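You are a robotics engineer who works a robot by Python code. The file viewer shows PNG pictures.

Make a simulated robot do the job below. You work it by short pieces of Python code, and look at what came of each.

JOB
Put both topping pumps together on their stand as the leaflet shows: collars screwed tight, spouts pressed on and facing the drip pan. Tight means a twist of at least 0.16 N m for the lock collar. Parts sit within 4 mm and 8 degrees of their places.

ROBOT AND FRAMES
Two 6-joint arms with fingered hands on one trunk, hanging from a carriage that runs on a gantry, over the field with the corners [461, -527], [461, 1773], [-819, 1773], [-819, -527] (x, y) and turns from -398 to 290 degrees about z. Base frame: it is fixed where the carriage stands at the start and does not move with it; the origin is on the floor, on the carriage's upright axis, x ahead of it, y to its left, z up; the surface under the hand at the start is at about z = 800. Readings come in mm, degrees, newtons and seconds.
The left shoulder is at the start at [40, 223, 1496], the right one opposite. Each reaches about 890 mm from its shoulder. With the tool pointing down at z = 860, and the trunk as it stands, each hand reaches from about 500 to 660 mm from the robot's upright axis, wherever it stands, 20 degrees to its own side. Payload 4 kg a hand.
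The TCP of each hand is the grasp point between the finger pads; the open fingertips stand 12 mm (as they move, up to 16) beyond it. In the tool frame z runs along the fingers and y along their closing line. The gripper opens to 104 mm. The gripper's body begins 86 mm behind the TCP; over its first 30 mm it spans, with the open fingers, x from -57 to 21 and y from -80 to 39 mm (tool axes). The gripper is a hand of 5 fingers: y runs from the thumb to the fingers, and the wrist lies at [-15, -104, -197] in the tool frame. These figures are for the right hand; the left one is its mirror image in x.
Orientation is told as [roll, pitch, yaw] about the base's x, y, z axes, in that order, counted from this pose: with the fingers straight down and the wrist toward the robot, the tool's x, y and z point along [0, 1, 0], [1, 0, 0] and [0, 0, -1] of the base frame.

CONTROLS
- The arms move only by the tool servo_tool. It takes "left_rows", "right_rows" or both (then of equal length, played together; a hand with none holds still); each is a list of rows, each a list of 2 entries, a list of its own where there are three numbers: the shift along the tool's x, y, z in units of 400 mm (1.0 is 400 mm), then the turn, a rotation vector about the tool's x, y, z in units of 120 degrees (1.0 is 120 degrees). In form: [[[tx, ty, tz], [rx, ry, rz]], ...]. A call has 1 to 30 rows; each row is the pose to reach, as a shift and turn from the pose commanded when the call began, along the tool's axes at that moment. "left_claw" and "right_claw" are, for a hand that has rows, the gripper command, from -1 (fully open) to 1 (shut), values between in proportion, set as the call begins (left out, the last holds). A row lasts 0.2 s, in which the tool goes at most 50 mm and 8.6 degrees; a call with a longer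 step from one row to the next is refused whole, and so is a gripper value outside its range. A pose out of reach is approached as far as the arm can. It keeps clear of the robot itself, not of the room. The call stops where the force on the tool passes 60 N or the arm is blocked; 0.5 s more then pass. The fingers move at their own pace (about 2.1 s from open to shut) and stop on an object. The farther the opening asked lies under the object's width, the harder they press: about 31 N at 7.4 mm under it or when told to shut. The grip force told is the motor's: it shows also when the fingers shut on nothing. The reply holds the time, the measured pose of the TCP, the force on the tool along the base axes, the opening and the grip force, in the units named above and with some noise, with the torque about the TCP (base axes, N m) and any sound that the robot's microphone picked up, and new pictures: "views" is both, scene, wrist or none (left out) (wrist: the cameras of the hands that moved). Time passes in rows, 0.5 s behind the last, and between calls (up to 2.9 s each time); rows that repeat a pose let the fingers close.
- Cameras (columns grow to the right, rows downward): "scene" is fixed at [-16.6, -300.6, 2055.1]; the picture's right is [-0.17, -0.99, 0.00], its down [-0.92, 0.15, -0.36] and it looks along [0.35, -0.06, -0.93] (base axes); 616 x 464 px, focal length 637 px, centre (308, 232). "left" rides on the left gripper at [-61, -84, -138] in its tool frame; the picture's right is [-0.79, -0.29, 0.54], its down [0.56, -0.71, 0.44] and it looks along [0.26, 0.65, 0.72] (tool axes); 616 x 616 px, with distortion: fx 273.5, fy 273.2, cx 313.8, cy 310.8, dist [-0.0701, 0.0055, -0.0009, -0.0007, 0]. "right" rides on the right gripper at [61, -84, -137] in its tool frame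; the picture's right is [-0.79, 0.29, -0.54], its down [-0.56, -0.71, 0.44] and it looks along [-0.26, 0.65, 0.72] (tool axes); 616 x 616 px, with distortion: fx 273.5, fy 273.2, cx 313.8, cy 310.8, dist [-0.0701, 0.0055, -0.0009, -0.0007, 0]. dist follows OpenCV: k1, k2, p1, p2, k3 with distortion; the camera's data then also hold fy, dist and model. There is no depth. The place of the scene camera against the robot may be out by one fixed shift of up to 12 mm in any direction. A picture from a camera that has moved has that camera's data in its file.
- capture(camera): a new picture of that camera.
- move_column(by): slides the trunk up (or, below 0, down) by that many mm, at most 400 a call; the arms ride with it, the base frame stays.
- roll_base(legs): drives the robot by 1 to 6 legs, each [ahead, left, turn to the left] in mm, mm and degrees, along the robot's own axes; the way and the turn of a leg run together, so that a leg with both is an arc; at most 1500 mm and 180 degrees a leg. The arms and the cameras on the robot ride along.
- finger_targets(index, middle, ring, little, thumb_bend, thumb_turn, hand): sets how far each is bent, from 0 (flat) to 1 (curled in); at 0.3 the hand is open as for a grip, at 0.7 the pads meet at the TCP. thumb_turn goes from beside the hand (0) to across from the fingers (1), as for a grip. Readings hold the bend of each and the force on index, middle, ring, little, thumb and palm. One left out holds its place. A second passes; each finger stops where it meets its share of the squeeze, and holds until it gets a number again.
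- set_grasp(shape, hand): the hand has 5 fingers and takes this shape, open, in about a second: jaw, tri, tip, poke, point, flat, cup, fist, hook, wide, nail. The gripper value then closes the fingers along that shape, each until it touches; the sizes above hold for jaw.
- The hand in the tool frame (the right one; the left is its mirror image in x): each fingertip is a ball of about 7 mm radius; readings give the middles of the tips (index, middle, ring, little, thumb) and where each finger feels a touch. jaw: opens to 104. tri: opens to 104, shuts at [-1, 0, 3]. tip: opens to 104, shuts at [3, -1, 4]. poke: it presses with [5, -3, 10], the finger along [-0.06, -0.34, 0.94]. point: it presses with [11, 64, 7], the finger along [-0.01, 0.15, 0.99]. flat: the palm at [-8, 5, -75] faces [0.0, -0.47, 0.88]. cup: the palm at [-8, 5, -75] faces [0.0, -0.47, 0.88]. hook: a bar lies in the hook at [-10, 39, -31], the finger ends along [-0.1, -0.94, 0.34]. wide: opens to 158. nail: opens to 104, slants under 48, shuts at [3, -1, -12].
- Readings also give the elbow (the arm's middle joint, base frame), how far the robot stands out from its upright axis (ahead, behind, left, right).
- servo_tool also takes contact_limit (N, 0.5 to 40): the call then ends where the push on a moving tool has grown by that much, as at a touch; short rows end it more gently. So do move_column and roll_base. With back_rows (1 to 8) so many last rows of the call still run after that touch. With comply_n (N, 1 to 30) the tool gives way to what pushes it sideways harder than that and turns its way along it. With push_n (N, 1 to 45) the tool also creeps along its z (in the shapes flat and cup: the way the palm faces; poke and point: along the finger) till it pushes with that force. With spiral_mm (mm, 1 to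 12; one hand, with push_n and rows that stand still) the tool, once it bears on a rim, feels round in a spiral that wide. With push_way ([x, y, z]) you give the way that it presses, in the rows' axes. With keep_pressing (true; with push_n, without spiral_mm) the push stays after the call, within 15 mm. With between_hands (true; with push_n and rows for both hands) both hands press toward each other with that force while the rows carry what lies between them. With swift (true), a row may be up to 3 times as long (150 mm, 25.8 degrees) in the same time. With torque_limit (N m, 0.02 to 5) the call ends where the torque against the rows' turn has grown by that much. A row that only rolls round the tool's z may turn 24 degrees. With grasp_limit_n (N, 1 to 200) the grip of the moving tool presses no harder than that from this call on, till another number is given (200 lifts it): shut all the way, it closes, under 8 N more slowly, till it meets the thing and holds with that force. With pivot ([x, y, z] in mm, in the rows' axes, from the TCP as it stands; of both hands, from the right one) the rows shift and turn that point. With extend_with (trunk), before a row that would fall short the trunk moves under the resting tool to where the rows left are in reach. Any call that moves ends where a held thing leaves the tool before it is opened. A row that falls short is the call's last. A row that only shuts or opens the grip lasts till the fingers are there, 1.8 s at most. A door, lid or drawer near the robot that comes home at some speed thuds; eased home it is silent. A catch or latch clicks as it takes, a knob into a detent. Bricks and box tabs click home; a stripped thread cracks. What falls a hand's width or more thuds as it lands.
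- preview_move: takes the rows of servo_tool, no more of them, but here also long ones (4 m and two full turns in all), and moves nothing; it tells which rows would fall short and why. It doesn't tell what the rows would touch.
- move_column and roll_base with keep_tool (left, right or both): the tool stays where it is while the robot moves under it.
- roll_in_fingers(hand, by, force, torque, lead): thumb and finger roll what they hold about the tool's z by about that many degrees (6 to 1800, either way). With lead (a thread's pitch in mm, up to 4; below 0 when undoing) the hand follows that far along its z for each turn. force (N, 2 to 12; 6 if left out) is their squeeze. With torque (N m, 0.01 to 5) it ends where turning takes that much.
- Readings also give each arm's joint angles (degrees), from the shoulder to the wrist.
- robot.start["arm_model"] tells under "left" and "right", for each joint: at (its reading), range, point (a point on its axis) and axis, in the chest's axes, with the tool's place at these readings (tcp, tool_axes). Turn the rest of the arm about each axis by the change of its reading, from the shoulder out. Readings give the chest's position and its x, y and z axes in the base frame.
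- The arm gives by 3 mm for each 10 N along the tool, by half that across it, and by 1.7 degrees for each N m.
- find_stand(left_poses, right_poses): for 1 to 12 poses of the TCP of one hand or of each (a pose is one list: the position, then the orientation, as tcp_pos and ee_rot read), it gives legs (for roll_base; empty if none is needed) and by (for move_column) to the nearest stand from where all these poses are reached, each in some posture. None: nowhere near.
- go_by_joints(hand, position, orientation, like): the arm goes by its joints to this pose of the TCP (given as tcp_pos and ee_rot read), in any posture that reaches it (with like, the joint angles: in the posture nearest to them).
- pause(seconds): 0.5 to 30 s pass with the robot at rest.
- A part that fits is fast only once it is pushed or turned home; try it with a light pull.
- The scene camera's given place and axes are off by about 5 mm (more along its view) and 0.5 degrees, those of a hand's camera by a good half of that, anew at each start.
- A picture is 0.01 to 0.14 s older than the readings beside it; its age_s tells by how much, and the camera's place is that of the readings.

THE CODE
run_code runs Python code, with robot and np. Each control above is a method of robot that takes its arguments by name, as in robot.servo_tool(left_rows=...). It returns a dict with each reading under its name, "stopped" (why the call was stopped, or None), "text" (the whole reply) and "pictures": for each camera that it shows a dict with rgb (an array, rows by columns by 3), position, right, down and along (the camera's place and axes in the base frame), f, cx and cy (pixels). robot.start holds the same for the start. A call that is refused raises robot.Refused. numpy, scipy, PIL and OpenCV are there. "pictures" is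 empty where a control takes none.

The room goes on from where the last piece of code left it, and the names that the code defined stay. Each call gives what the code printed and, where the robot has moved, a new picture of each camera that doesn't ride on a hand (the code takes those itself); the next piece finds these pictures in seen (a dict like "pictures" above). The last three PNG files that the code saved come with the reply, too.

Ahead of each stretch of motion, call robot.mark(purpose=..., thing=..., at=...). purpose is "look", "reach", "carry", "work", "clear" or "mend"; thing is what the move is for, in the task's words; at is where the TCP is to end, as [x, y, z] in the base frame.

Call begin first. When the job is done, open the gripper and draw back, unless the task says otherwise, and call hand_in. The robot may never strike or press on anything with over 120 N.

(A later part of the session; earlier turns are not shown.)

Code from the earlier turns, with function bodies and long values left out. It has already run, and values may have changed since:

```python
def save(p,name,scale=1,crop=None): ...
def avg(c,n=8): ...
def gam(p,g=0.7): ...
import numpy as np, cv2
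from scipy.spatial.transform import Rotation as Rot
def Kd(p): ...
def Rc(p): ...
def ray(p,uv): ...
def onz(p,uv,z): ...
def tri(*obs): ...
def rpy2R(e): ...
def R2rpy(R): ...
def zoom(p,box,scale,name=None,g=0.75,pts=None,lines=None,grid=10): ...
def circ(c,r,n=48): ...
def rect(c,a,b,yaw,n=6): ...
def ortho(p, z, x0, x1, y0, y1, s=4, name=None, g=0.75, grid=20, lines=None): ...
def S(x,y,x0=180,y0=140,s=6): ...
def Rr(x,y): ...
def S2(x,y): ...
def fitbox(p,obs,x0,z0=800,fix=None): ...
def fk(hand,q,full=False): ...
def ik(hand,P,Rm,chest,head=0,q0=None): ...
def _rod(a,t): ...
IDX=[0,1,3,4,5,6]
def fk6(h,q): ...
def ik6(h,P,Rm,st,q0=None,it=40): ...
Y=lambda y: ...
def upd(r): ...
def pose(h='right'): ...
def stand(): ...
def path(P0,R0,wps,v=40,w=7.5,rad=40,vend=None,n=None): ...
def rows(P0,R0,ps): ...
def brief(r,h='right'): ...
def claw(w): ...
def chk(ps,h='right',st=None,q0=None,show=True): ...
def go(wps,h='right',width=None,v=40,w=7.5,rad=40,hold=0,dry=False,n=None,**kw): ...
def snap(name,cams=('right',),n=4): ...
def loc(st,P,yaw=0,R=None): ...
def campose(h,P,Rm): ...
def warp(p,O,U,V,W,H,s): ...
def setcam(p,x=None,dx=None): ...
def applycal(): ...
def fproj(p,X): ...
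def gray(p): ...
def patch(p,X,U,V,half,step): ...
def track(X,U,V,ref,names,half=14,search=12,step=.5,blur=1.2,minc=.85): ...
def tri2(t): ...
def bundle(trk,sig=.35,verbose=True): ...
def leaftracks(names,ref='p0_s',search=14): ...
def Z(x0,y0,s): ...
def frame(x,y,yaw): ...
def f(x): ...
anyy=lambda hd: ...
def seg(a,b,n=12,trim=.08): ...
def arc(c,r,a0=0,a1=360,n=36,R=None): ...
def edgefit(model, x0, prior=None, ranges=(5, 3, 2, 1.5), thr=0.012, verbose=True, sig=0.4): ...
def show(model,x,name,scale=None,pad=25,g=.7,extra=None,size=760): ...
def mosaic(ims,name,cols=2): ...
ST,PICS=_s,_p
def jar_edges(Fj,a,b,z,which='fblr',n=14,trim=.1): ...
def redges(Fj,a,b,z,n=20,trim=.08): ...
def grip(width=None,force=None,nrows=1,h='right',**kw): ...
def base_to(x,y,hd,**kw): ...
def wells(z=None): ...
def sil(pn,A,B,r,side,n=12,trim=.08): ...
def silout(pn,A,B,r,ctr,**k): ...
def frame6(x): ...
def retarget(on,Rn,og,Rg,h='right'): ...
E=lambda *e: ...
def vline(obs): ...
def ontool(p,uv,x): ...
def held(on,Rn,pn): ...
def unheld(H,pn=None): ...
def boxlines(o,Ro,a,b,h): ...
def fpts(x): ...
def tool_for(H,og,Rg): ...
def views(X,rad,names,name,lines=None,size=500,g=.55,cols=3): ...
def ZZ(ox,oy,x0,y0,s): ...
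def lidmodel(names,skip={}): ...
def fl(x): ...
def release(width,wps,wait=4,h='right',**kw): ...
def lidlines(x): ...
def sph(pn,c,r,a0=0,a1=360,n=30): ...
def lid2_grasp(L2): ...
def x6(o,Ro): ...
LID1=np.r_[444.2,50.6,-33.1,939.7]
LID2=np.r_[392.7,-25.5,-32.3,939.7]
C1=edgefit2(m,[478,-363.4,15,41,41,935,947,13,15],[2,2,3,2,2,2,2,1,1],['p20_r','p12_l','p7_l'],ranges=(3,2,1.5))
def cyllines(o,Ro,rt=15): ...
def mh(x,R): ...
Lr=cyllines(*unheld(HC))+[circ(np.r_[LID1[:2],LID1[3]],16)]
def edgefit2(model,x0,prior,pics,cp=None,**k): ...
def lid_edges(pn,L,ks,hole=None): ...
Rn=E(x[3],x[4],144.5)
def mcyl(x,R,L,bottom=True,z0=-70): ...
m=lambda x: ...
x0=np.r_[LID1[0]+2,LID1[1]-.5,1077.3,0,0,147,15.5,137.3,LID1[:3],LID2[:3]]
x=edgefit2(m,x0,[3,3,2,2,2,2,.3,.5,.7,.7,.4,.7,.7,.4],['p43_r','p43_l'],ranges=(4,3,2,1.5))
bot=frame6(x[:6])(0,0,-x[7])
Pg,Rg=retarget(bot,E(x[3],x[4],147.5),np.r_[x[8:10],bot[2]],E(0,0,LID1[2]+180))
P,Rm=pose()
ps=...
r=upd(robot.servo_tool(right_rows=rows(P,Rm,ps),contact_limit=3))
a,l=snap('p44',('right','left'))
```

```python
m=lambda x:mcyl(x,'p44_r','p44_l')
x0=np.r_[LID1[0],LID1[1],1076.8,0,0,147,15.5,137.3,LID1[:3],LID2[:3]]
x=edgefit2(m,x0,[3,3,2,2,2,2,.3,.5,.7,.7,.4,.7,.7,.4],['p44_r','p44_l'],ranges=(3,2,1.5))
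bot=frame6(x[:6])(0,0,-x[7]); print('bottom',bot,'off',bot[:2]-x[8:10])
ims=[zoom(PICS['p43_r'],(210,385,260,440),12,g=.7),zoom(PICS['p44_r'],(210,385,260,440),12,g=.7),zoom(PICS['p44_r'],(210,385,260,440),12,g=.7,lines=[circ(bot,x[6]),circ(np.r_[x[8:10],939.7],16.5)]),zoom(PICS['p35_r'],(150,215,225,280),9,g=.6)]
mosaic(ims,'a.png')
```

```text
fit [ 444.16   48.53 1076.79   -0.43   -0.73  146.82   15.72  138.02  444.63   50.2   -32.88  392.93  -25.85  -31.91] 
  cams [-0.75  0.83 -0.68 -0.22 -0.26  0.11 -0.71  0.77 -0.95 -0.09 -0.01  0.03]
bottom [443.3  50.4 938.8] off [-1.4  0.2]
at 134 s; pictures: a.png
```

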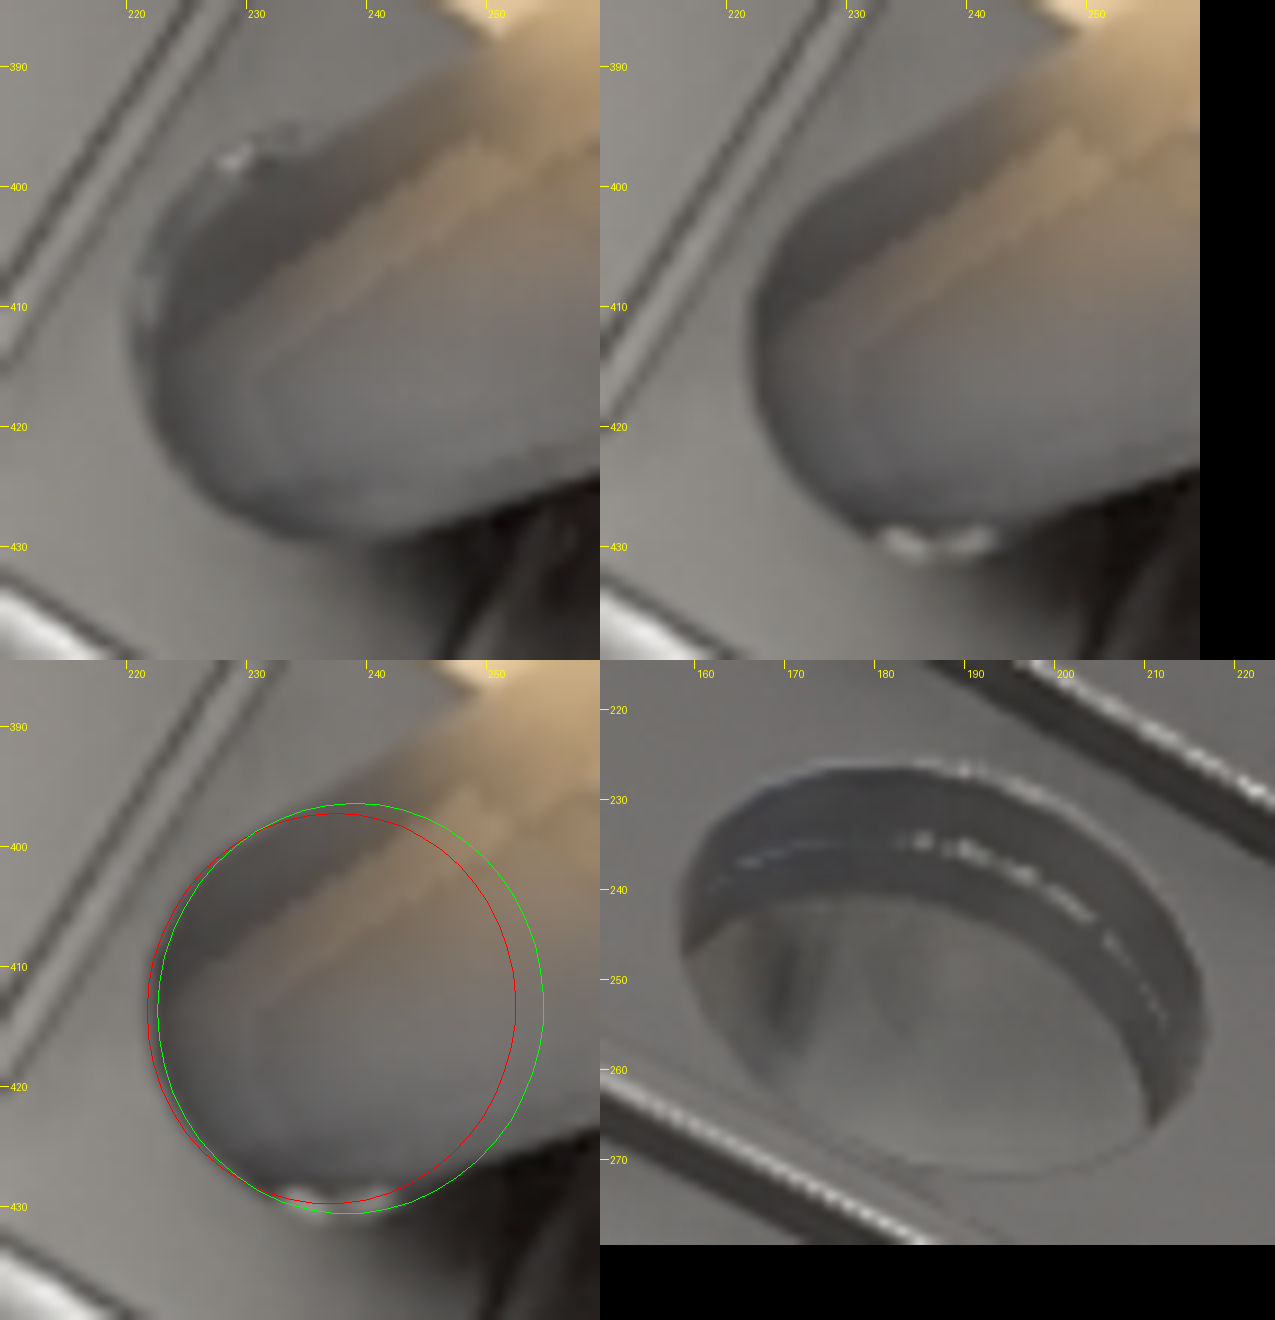

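```python
P,Rm=pose()
D=[(0.9,-.4,-.2),(1.8,-.8,-.5),(2.7,-1.2,-.9),(3.3,-1.5,-1.4),(2.8,-1.1,-2.2),(1.8,0,-3.5),(1,1,-6),(.6,1.4,-12)]+[(.5,1.5,-k) for k in list(range(22,105,10))+[105]]
ps=[(P+np.array(d),Rm) for d in D]
r=upd(robot.servo_tool(right_rows=rows(P,Rm,ps),contact_limit=4)); brief(r)
a,l=snap('p45',('right','left'))
zoom(a,(170,280,400,500),4.5,'b.png',grid=50,g=.9); zoom(l,(370,130,520,280),6,'c.png',grid=20,g=.8)
```

```text
t=136.0 right pos [443.5, 52.1, 1075.5] rot [0.9, 0.3, 61.1] F [-0.6, 0.8, 1.0] T [-0.01, 0.01, -0.03] w 19.8 g 20.5 ff [7.8, 13.1, 0.0, 0.0, 19.1, 0.0]
   STOPPED: stopped in row 7 (right hand): the force on the tool changed by as much as was asked; the commanded pose now lies on the row's line, as far along as the tool got
   right_touch : [[3.3, 12.0, 4.3], [-8.9, 14.2, 3.9], None, None, [-0.5, -15.0, 3.0]]
   right joints allow a turn about the tool's z of : [10.0, -50.0]
   stopped in row 7 (right hand) : the force on the tool changed by as much as was asked; the commanded pose now lies on the row's line, as far along as the tool got
at 136 s; pictures: scene, b.png, c.png
```

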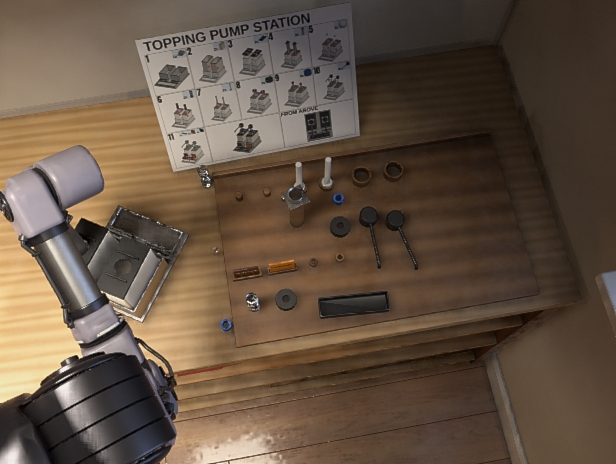

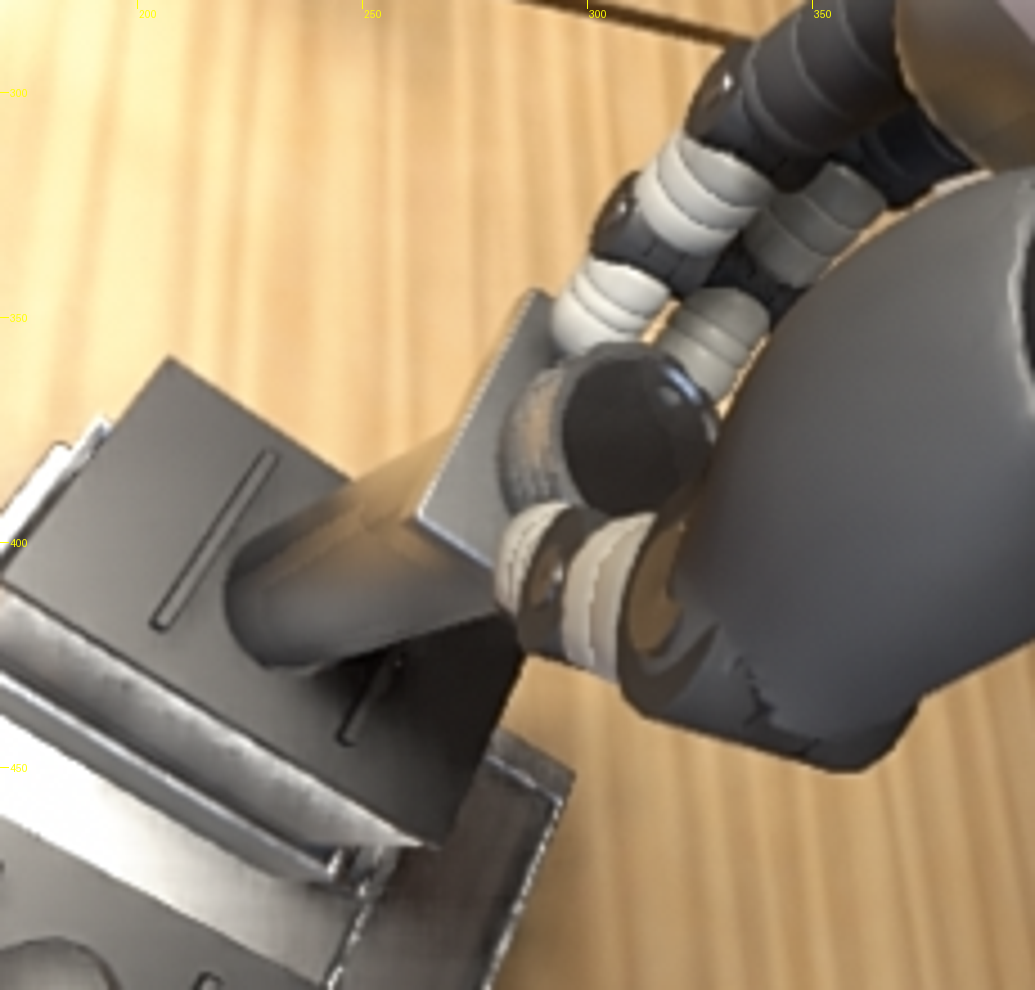

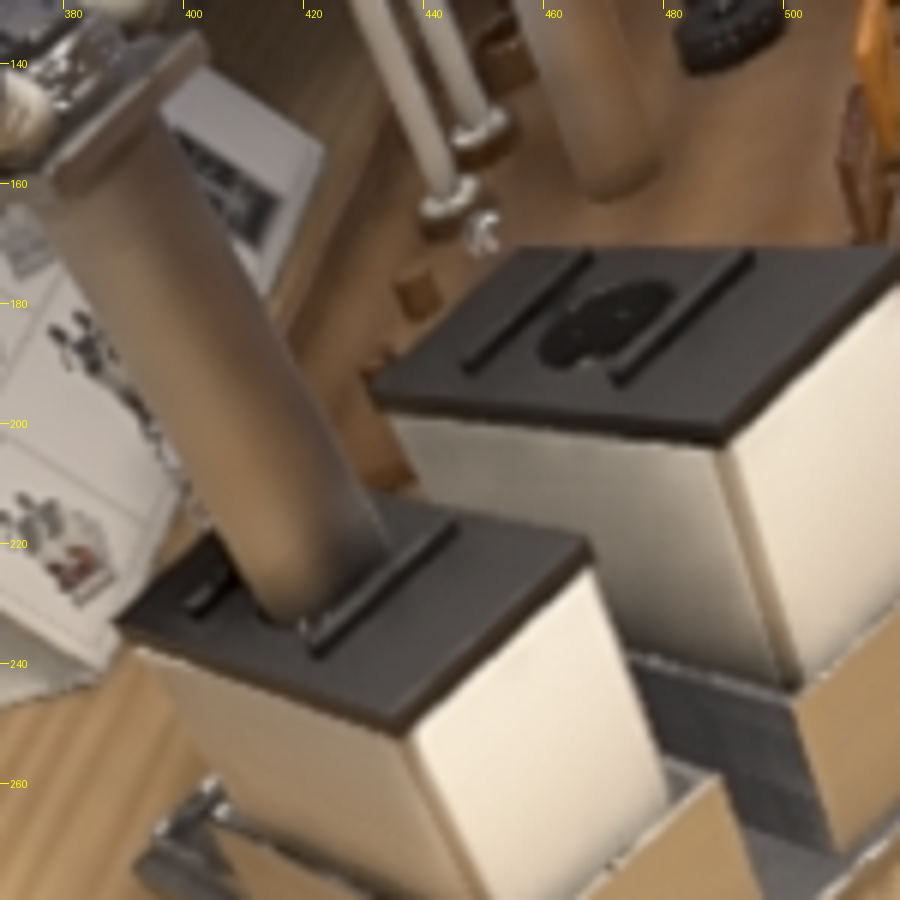

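```python
P,Rm=pose()
r=go([(P+[-1.0,0,4],Rm)],n=2)
a,l=snap('p46',('right','left'))
m=lambda x:mcyl(x,'p46_r','p46_l')
x0=np.r_[LID1[0]+1.5,LID1[1]-1,1080,0,0,147,15.6,137.6,LID1[:3],LID2[:3]]
x=edgefit2(m,x0,[3,3,2,2,2,2,.2,.3,.7,.7,.4,.7,.7,.4],['p46_r','p46_l'],ranges=(3,2,1.5))
bot=frame6(x[:6])(0,0,-x[7]); print('bottom',bot,'off',bot[:2]-x[8:10])
ims=[zoom(PICS['p46_r'],(210,385,260,440),12,g=.7),zoom(PICS['p46_r'],(210,385,260,440),12,g=.7,lines=[circ(bot,x[6]),circ(np.r_[x[8:10],939.7],16.3)])]
mosaic(ims,'a.png')
```

```text
t=137.0 right pos [441.6, 50.8, 1079.8] rot [0.9, 0.3, 61.1] F [-0.7, -0.2, -0.8] T [0.01, -0.01, -0.03] w 19.8 g 19.8 ff [7.6, 13.1, 0.0, 0.0, 18.7, 0.0]
   right_touch : [[4.0, 11.7, 4.6], [-9.3, 13.7, 2.7], None, None, [-1.2, -15.0, 2.8]]
   right joints allow a turn about the tool's z of : [10.0, -50.0]
fit [ 444.67   48.67 1080.09    0.15    0.77  147.19   15.63  137.79  444.1    50.09  -33.33  393.26  -25.9   -32.24] 
  cams [-1.35  1.6   2.91  0.07 -0.27 -0.29  0.1   0.79 -0.88 -0.11  0.08  0.06]
bottom [446.   47.4 942.3] off [ 1.9 -2.7]
at 137 s; pictures: scene, a.png
```

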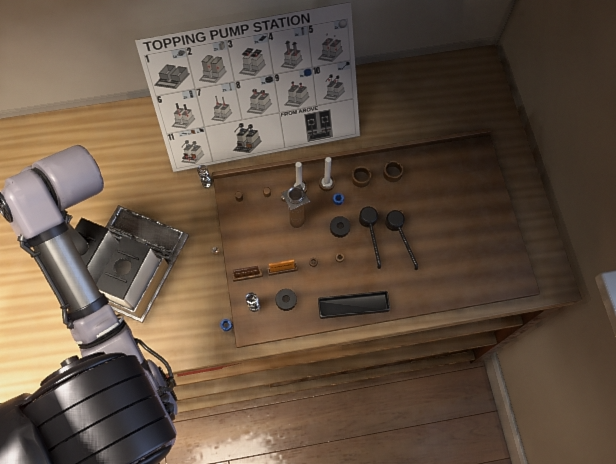

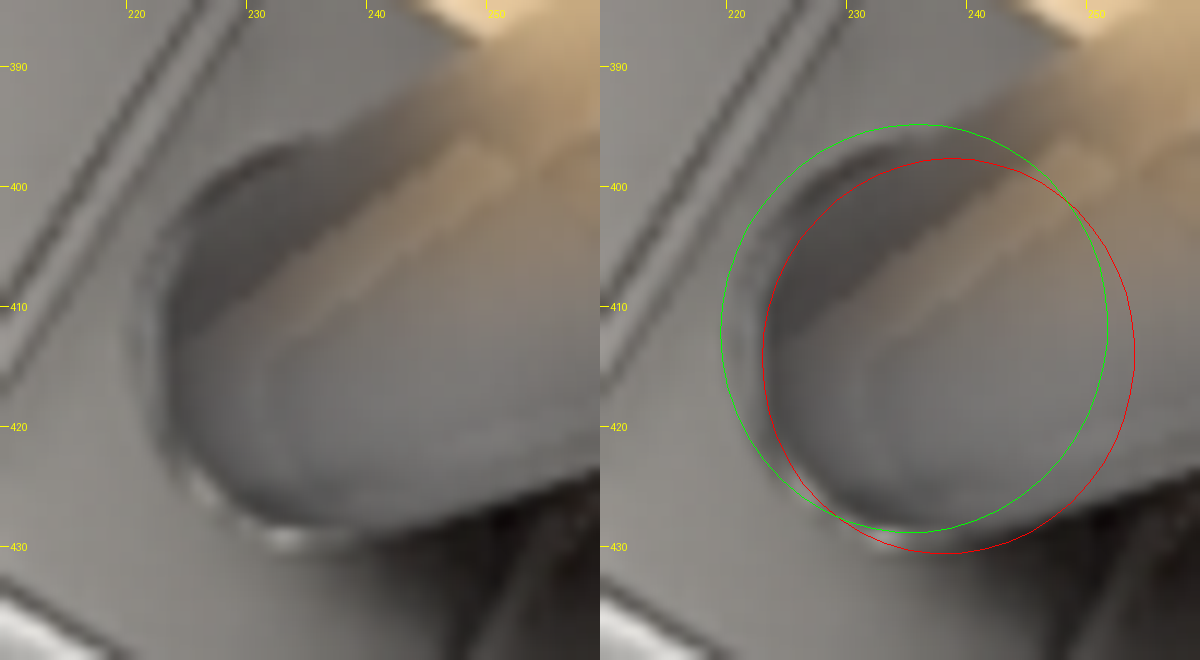

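```python
zb=939.7+pose()[0][2]-1076.9
def m(x,R='p46_r'):
    return [(R,arc(np.r_[x[:2],939.7],x[4],100,280,n=30),0),(R,arc(np.r_[x[2:4],zb],x[5],150,275,n=24),0)]+[(R,sil(R,np.r_[x[2:4],zb+3],np.r_[x[2:4],zb+30],x[5],s),0) for s in (1,-1)]
p=PICS['p46_r']; h0=onz(p,np.array([236.3,412.9]),939.7); t0=onz(p,np.array([238.6,412.9]),zb); print(h0,t0,t0-h0)
x=edgefit(m,np.r_[h0[:2],t0[:2],16.5,15.5],prior=[1,1,1,1,.3,.3],ranges=(1,1,.8),thr=.006); show(m,x,'a.png',g=.7,pad=8); print(x[2:4]-x[:2])
```

```text
[444.2  48.7 939.7] [445.6  48.2 942.6] [ 1.3 -0.5  2.9]
fit [444.59  48.85 445.97  47.85  16.28  15.62] sd [0.22 0.12 0.16 0.1  0.14 0.1 ] n 65 med 0.18 inl 1.00
[ 1.4 -1. ]
at 137 s; pictures: a.png
```

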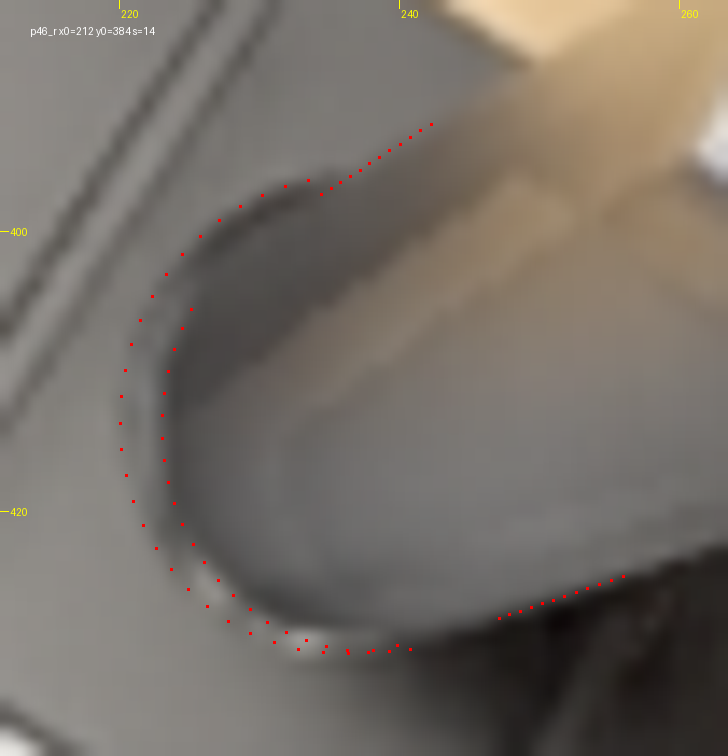

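```python
P,Rm=pose(); d=np.array([-1.35,0.75,0])
D=[(0,0,0),(0,0,-.5),(0,0,-1.5),(0,0,-3),(0,0,-5),(0,0,-8),(0,0,-14)]+[(0,0,-k) for k in list(range(24,105,10))+[109]]
ps=[(P+d+np.array(k),Rm) for k in D]
r=upd(robot.servo_tool(right_rows=rows(P,Rm,ps),contact_limit=4)); brief(r)
a,l=snap('p47',('right','left'))
mosaic([zoom(a,(170,280,400,500),3.5,grid=50,g=.9), zoom(l,(370,130,520,280),5,grid=20,g=.8)],'a.png')
```

```text
t=142.6 right pos [440.2, 51.4, 972.8] rot [0.3, 0.2, 61.0] F [-0.3, -0.2, -0.5] T [0.01, -0.04, -0.02] w 19.8 g 20.2 ff [7.6, 13.3, 0.0, 0.0, 18.6, 0.1]
   right_touch : [[4.3, 12.3, 4.5], [-9.0, 14.6, 2.7], None, None, [-1.8, -15.3, 2.4]]
   right joints allow a turn about the tool's z of : [20.0, -90.0]
at 143 s; pictures: scene, a.png
```

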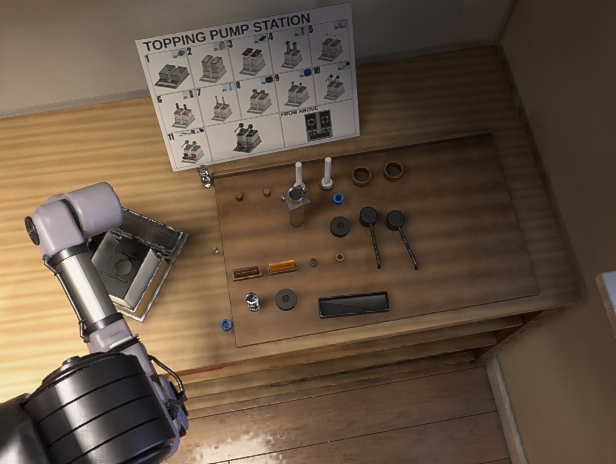

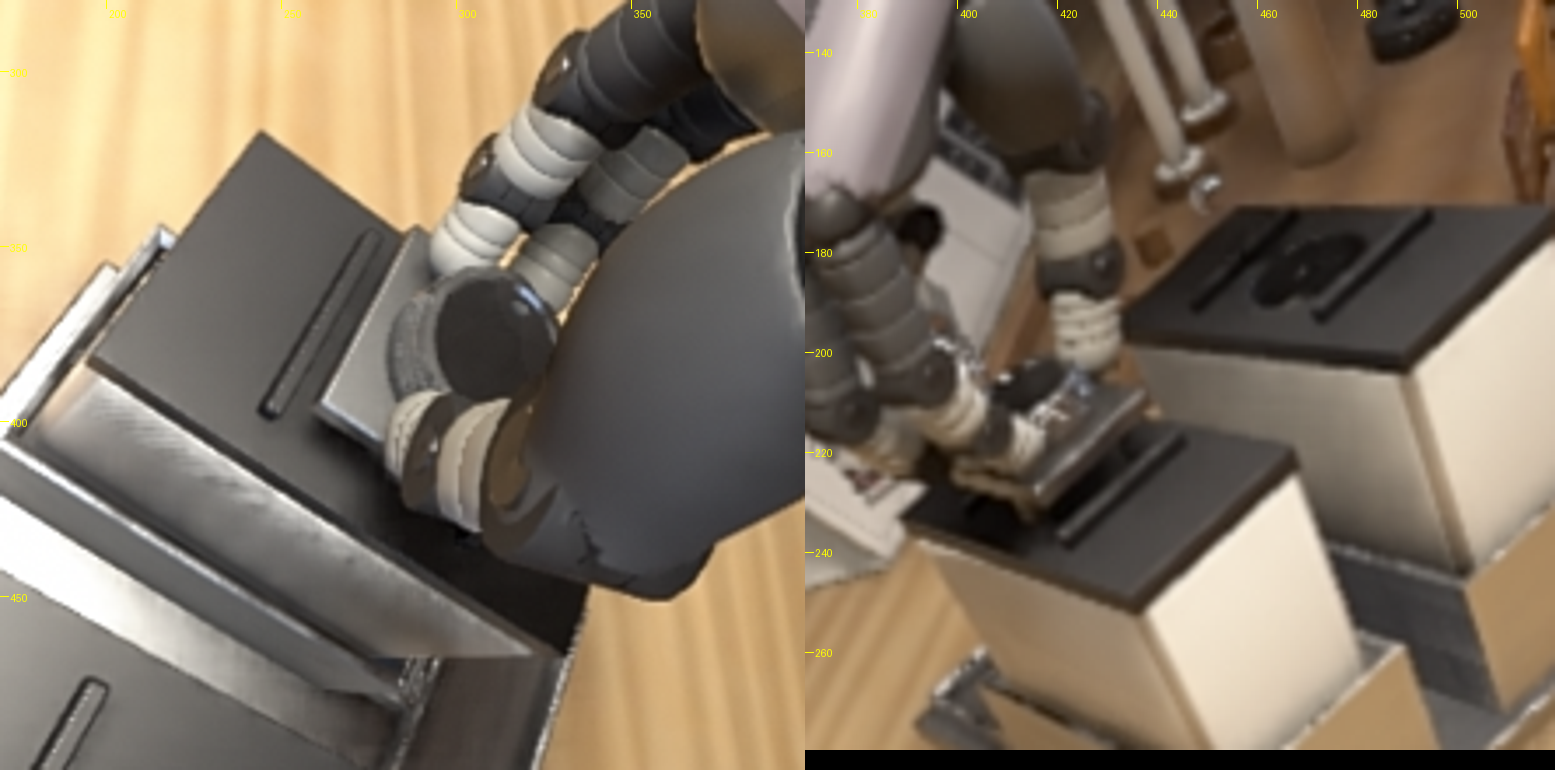

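```python
def m(x,R='p47_r'):
    Fc=frame(*x[:3]); T=redges(Fc,40.3,40.3,x[3]-14.3,n=16); A=np.r_[x[4:7],939.7]
    return [(R,T['f'],0),(R,T['l'][:6],0),(R,arc(Fc(0,0,x[3]),12.6,-120+147,60+147,n=20),0)]+lid_edges(R,A,'b l:8:14 R')
PICS['p47_r']['dx']=np.zeros(6); setcam(PICS['p47_r'])
x=edgefit(m,np.r_[444.5,50,147,973,LID1[:3]],prior=[2,2,3,1,2,2,2],ranges=(3,2,1.5)); show(m,x,'a.png',g=.8)
dy=x[6]+180-x[2]; print('yaw error',dy)
P,Rm=pose(); dy=float(np.clip(dy,-3,3)); Rg=E(0,0,dy)@Rm
r=go([(P+[0,0,-5],Rg),(P+[0,0,-21],Rg)],v=4,rad=2,contact_limit=5)
a,l=snap('p48',('right','left'))
mosaic([zoom(a,(170,280,400,500),3.5,grid=50,g=.9), zoom(l,(370,170,500,280),7,grid=20,g=.7)],'b.png')
```

```text
fit [444.41  49.13 148.12 972.89 444.16  49.46 -33.27] sd [0.29 0.19 0.34 0.54 0.09 0.08 0.13] n 74 med 0.14 inl 0.95
yaw error -1.3841374007620857
t=144.3 right pos [441.5, 53.6, 959.2] rot [0.4, 0.2, 59.9] F [-0.9, -0.3, 1.3] T [0.03, -0.01, 0.0] w 20.3 g 20.2 ff [7.6, 13.5, 0.0, 0.0, 19.1, 0.1]
   STOPPED: stopped in row 6 (right hand): the force on the tool changed by as much as was asked; the commanded pose now lies on the row's line, as far along as the tool got
   right_touch : [[3.8, 11.9, 4.2], [-9.5, 14.1, 3.4], None, None, [-0.8, -15.2, 2.1]]
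   right joints allow a turn about the tool's z of : [20.0, -140.0]
   stopped in row 6 (right hand) : the force on the tool changed by as much as was asked; the commanded pose now lies on the row's line, as far along as the tool got
at 144 s; pictures: scene, a.png, b.png
```

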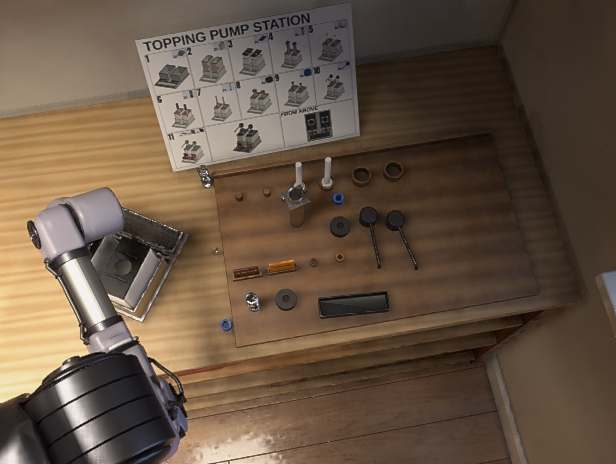

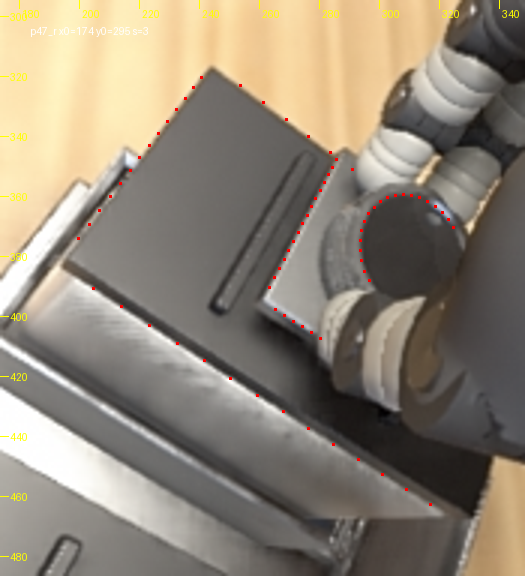

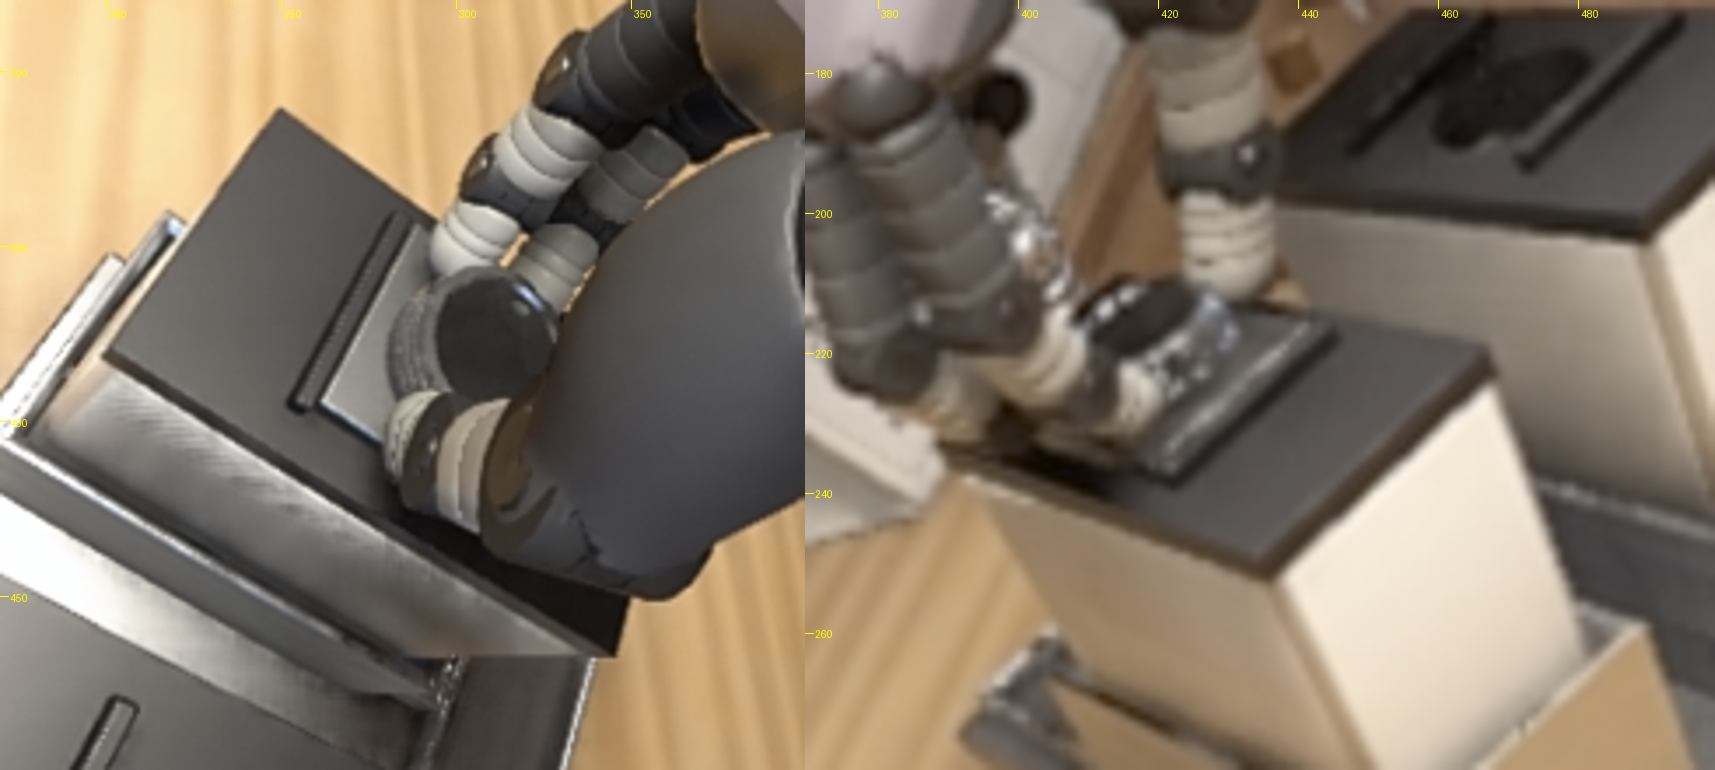

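```python
robot.mark(purpose='reach',thing='pump cylinder',at=[477,-364,945])
P,Rm=pose(); Rg=Y(5); G=np.r_[C1[:2],947.5]-Rg@np.array([-1.8,-2,-1.5])
r=release(49,[(P+[0,0,50],None),(G+[0,25,62],Y(9)),(G+[0,0,45],Rg),(G+[0,0,28],Rg)],wait=4,rad=30)
a,l=snap('p49',('right','left'))
def m(x,R='p49_r'):
    Fc=frame(*x[:3]); zt=x[3]; T=redges(Fc,40.3,40.3,zt-14.3,n=12)
    return [(R,arc(Fc(0,0,zt),12.6),0),(R,T['l'],0),(R,T['f'][:5],0),(R,T['b'][:6],0)]+[(R,sil(R,Fc(0,0,zt-130),Fc(0,0,zt-75),15.5,s),0) for s in (1,-1)]
x=edgefit(m,[C1[0],C1[1],C1[2],947.5],prior=[3,3,2,.7],ranges=(4,2,1.5)); show(m,x,'a.png',g=.7,size=700)
P,Rm=pose(); print(Rm.T@(np.r_[x[:2],x[3]]-P))
zoom(l,(370,160,530,290),5,'b.png',grid=20,g=.7)
```

```text
chk right rows 18 err 0.0 margin (19, 0) qend [-24.3  52.2  91.9  33.1 -32.3  28.9] elbow ymin -429.0 xmax 91.0 zmin 1154.0
t=149.4 right pos [478.7, -363.5, 973.0] rot [0.3, 0.1, 5.2] F [-0.5, 0.6, 0.3] T [-0.01, 0.02, -0.01] w 49.2 g 0.0 ff [0.0, 0.0, 0.1, 0.1, 0.0, 0.0]
   right joints allow a turn about the tool's z of : [180.0, -100.0]
fit [ 477.99 -364.7    17.21  947.71] sd [0.18 0.12 0.38 0.38] n 80 med 0.13 inl 0.89
[-1.3 -0.8 25.3]
at 149 s; pictures: scene, a.png, b.png
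```

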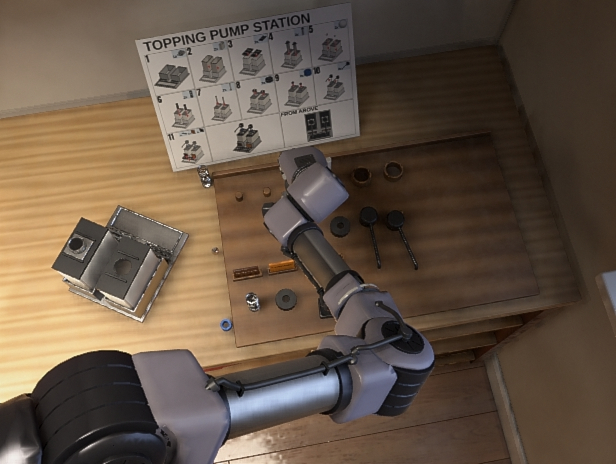

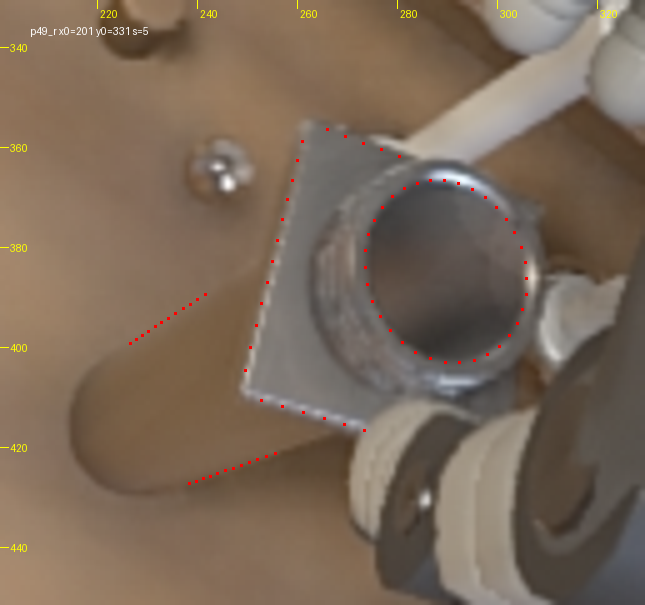

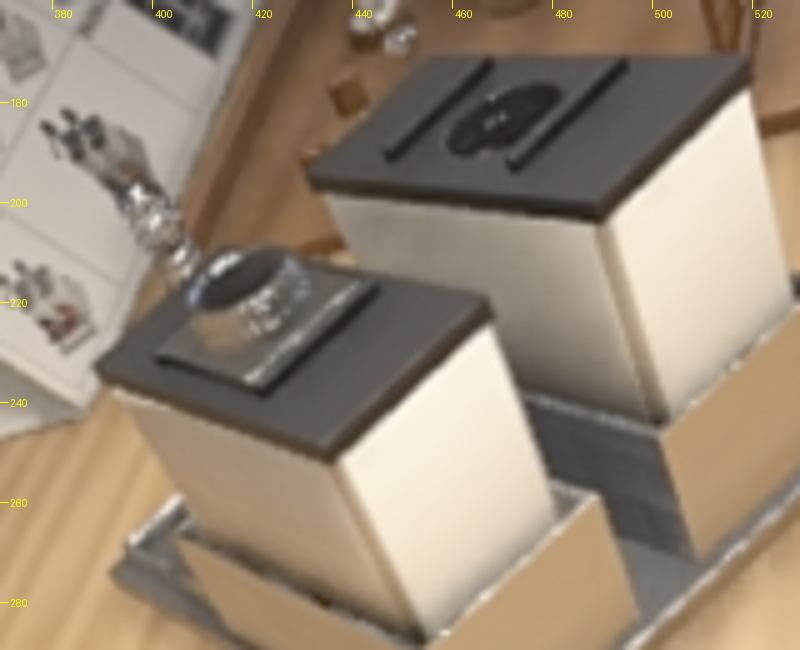

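```python
C1n=x.copy(); G=np.r_[x[:2],x[3]]-Rg@np.array([-3,-1.3,-1.5])
r=go([(G+[0,0,15],Rg),(G,Rg)],v=10,rad=6)
r=grip(force=20,nrows=2)
snap('p50'); HC=held(np.r_[C1n[:2],C1n[3]],E(0,0,C1n[2]),'p50_r')
robot.mark(purpose='carry',thing='pump cylinder',at=[391,-23,959])
P,Rm=pose(); Pg,Rg=tool_for(HC,np.r_[LID2[:2],939.7+137.3+11],E(0,0,LID2[2]+90)); print(Pg,R2rpy(Rg))
wps=[(P+[0,0,60],None),(P+[-25,70,150],Y(12)),(Pg+[0,-20,12],E(0,0,-4)@Rg),(Pg,Rg)]
e,mar,_=chk(path(P,Rm,wps,v=34)); assert e<1
r=go(wps,v=34)
a,l=snap('p51',('right','left'))
Lr=cyllines(*unheld(HC),15.5)+[circ(np.r_[LID2[:2],LID2[3]],16.3)]
mosaic([zoom(a,(150,320,350,500),4.5,grid=50,lines=Lr,g=.9), zoom(l,(380,50,540,230),4.5,grid=20,lines=Lr,g=.8)],'a.png')
```

```text
t=150.8 right pos [476.9, -361.4, 945.4] rot [-0.2, 0.3, 4.6] F [0.0, 0.4, 0.6] T [-0.03, -0.02, -0.03] w 49.2 g 0.0 ff [0.1, 0.1, 0.0, 0.0, 0.0, 0.1]
   right joints allow a turn about the tool's z of : [160.0, -90.0]
t=152.3 right pos [478.5, -361.6, 945.3] rot [-0.1, 0.2, 4.6] F [0.3, 0.2, 2.6] T [0.05, -0.05, 0.03] w 29.1 g 6.9 ff [4.9, 1.2, 0.0, 0.0, 3.0, 0.0]
   left_mean force : [-0.15, -0.29, 0.05]
   right_mean force : [0.08, -0.15, 1.24]
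   right_touch : [[6.3, 18.5, 9.7], [-14.2, 22.8, 10.8], None, None, [0.1, -17.7, 5.2]]
   right joints allow a turn about the tool's z of : [160.0, -90.0]
[ 391.1  -22.8 1085.6] [-0.1  0.2 45.1]
chk right rows 16 err 33.9 margin (0, 13) qend [-66.  144.1 119.5 -34.6 -36.5 150.8] elbow ymin -463.0 xmax 365.0 zmin 1277.0
Traceback (most recent call last):
  File "code79", line 9, in <module>
    e,mar,_=chk(path(P,Rm,wps,v=34)); assert e<1
                                             ^^^
AssertionError
at 152 s; pictures: scene
```

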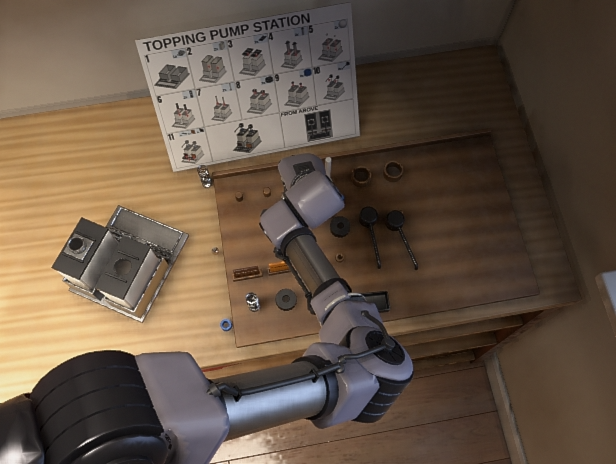

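```python
a,l=snap('p50',('right','left'))
mosaic([zoom(a,(190,300,380,470),4.5,grid=50,lines=cyllines(*unheld(HC),15.5),g=.8), zoom(l,(400,60,510,180),6,grid=20,g=.6)],'a.png')
P,Rm=pose()
for wps in [[(P+[0,0,40],None),(P+[0,90,85],Y(12)),(P+[-30,190,150],Y(30)),(Pg+[0,-15,12],E(0,0,-2)@Rg),(Pg,Rg)],
            [(P+[0,0,40],None),(P+[0,110,90],Y(5)),(P+[-20,220,150],Y(25)),(Pg+[0,-15,12],E(0,0,-2)@Rg),(Pg,Rg)]]:
    ps=path(P,Rm,wps,v=34); q=np.array(ST['r']['right_joint angles'])[IDX]
    for p_,r_ in ps:
        q,e,mar,_=ik6('right',p_,r_,stand(),q); print(p_,q,round(e))
    print(robot.preview_move(right_rows=rows(P,Rm,ps))['text'][:200])
```

```text
[ 478.5 -361.6  959.6] [-22.1  49.2  89.5  33.  -32.8  25.7] 0
[ 478.5 -353.9  986.7] [-25.9  54.1  94.9  31.7 -33.4  32.6] 0
[ 478.5 -327.6 1002.3] [-26.3  54.6  99.7  30.2 -36.4  34. ] 0
[ 478.4 -299.1 1016.6] [-25.4  53.8 104.2  29.3 -40.3  33.4] 0
[ 475.9 -271.5 1031.7] [-24.6  53.2 108.6  29.3 -44.   31.8] 0
[ 470.4 -244.8 1047.8] [-24.1  53.1 113.2  30.2 -47.1  29.5] 0
[ 462.7 -218.9 1064.6] [-23.6  53.3 117.7  31.8 -50.1  26.6] 0
[ 454.7 -192.9 1080.8] [-22.1  52.2 121.9  33.6 -54.1  22.8] 0
[ 445.2 -165.7 1091.6] [-19.2  47.8 125.4  34.2 -60.1  17.5] 0
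[ 433.7 -137.2 1095.9] [-15.9  40.  128.1  32.7 -67.5  11. ] 0
[ 421.2 -108.  1096.4] [-12.9  30.5 130.1  29.6 -74.9   3.9] 0
[ 408.6  -78.7 1096.9] [-10.3  20.6 131.4  25.6 -81.6  -3.6] 0
[ 396.1  -49.4 1097.4] [ -8.1  10.6 132.2  20.7 -87.3 -11.5] 0
[ 391.1  -30.3 1091.6] [ -6.9   4.5 131.1  17.6 -89.1 -17.2] 0
[ 391.1  -22.8 1085.6] [ -6.5   2.5 129.8  16.7 -88.8 -19.5] 0
every row is in reach
right fingertips at the last pose, as now bent (base frame): [[397.0, -5.0, 1081.0], [414.0, -12.0, 1081.0], [403.0, -45.0, 1141.0], [412.0, -59.0, 1147.0], [374.0, -38.0, 1082.0
[ 478.5 -361.6  959.7] [-22.1  49.2  89.5  33.  -32.8  25.7] 0
[ 478.5 -353.6  986.6] [-25.8  53.8  94.9  31.  -33.7  33.5] 0
[ 478.5 -326.6 1001.2] [-25.7  53.2  99.8  27.3 -38.1  37.2] 0
[ 478.5 -297.4 1014.5] [-24.1  51.  104.4  24.4 -43.7  38.5] 0
[ 478.  -268.4 1027.9] [-21.9  48.  108.5  22.4 -49.6  37.7] 0
[ 475.7 -239.9 1042. ] [-19.8  45.2 112.5  22.  -54.7  34.7] 0
[ 471.3 -212.  1056.9] [-17.9  43.  116.4  23.1 -58.9  29.8] 0
[ 466.2 -184.2 1072.1] [-15.7  40.4 120.   24.7 -63.3  24. ] 0
[ 459.9 -156.5 1085.7] [-13.   36.8 123.1  25.9 -68.4  17.9] 0
[ 448.9 -129.2 1093.8] [-10.9  31.7 125.9  25.9 -73.4  11.5] 0
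[ 432.9 -102.3 1096.2] [ -9.7  25.3 128.3  24.7 -78.1   4.5] 0
[ 415.5  -75.4 1096.8] [ -8.7  18.  130.3  22.6 -82.7  -3.2] 0
[ 398.1  -48.6 1097.4] [ -7.7  10.  131.8  19.9 -87.4 -11.4] 0
[ 391.1  -30.3 1091.6] [ -6.9   4.5 131.1  17.6 -89.1 -17.2] 0
[ 391.1  -22.8 1085.6] [ -6.5   2.5 129.8  16.7 -88.8 -19.5] 0
every row is in reach
right fingertips at the last pose, as now bent (base frame): [[397.0, -5.0, 1081.0], [414.0, -12.0, 1081.0], [403.0, -45.0, 1141.0], [412.0, -59.0, 1147.0], [374.0, -38.0, 1082.0
at 152 s; pictures: scene, a.png
```

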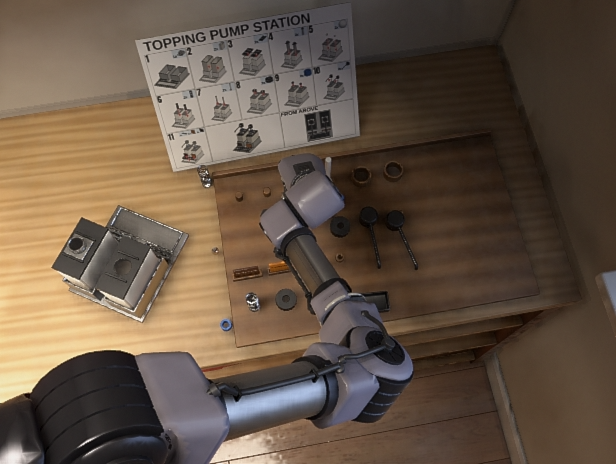

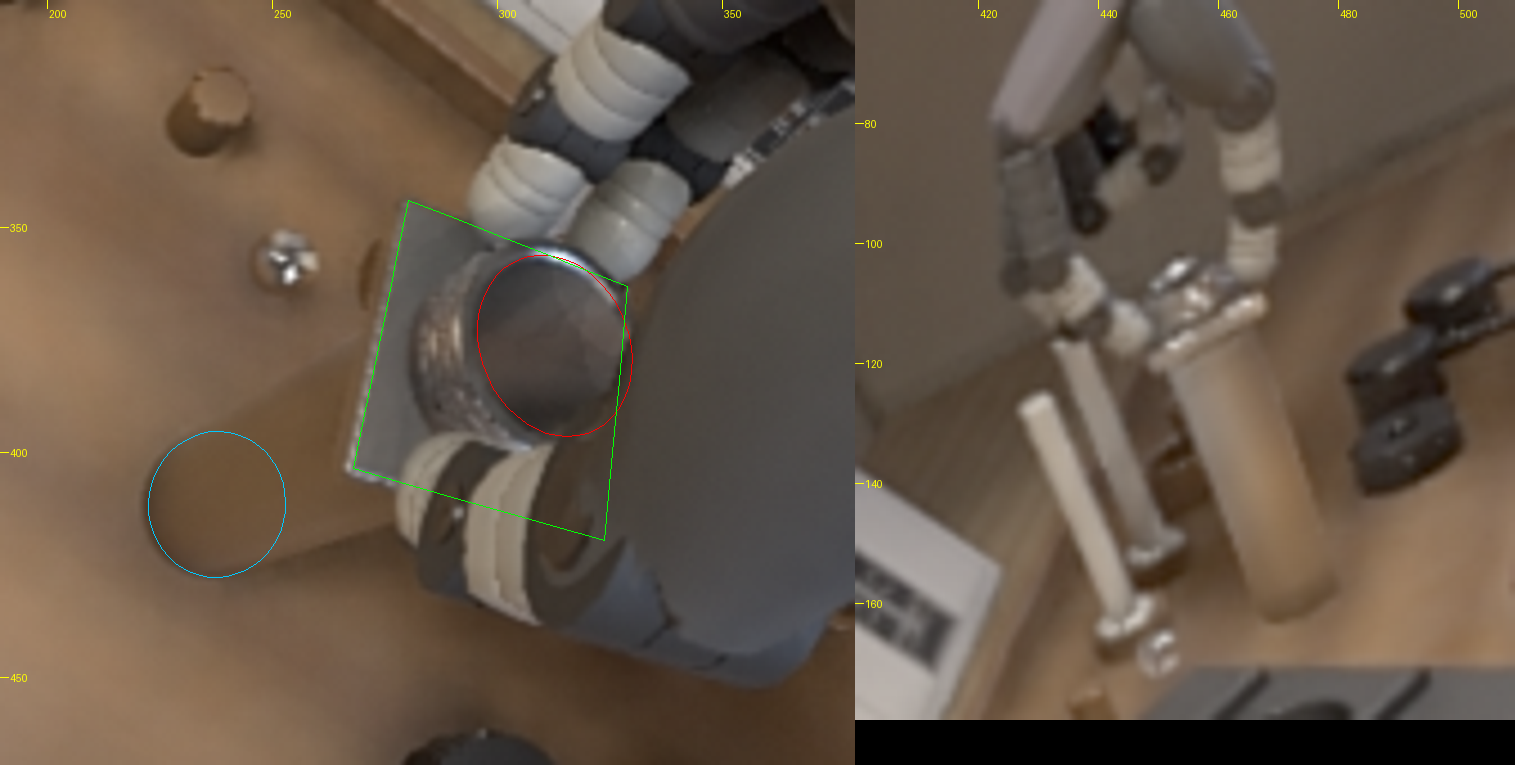

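```python
robot.mark(purpose='mend',thing='pump cylinder',at=[478,-362,947])
P,Rm=pose()
r=upd(robot.servo_tool(right_rows=rows(P,Rm,[(P+[0,0,2],Rm)]*3),right_claw=1.0)); brief(r); print(r['right_fingertips'])
a,l=snap('p50',('right','left'))
mosaic([zoom(a,(190,300,380,470),4.5,grid=50,lines=cyllines(np.r_[C1n[:2],C1n[3]],E(0,0,C1n[2]),15.5),g=.8), zoom(l,(400,60,510,180),6,grid=20,g=.6)],'a.png')
```

```text
t=153.4 right pos [479.3, -359.8, 947.9] rot [0.0, -0.1, 4.7] F [0.5, 0.5, -0.2] T [-0.01, -0.07, -0.01] w 25.5 g 13.9 ff [6.9, 5.6, 0.1, 0.0, 12.2, 0.0]
   left_mean force : [0.05, 0.39, -0.08]
   right_mean force : [0.37, 0.05, -0.01]
   right_touch : [[2.9, 18.0, 10.7], [-13.8, 21.5, 12.5], None, None, [0.0, -15.8, 3.3]]
   right joints allow a turn about the tool's z of : [160.0, -90.0]
[[6.7, 17.6, 4.0], [-10.0, 24.4, 4.5], [-27.0, -5.0, -63.8], [-43.4, -8.0, -69.7], [-0.1, -21.2, 3.5]]
at 153 s; pictures: scene, a.png
```

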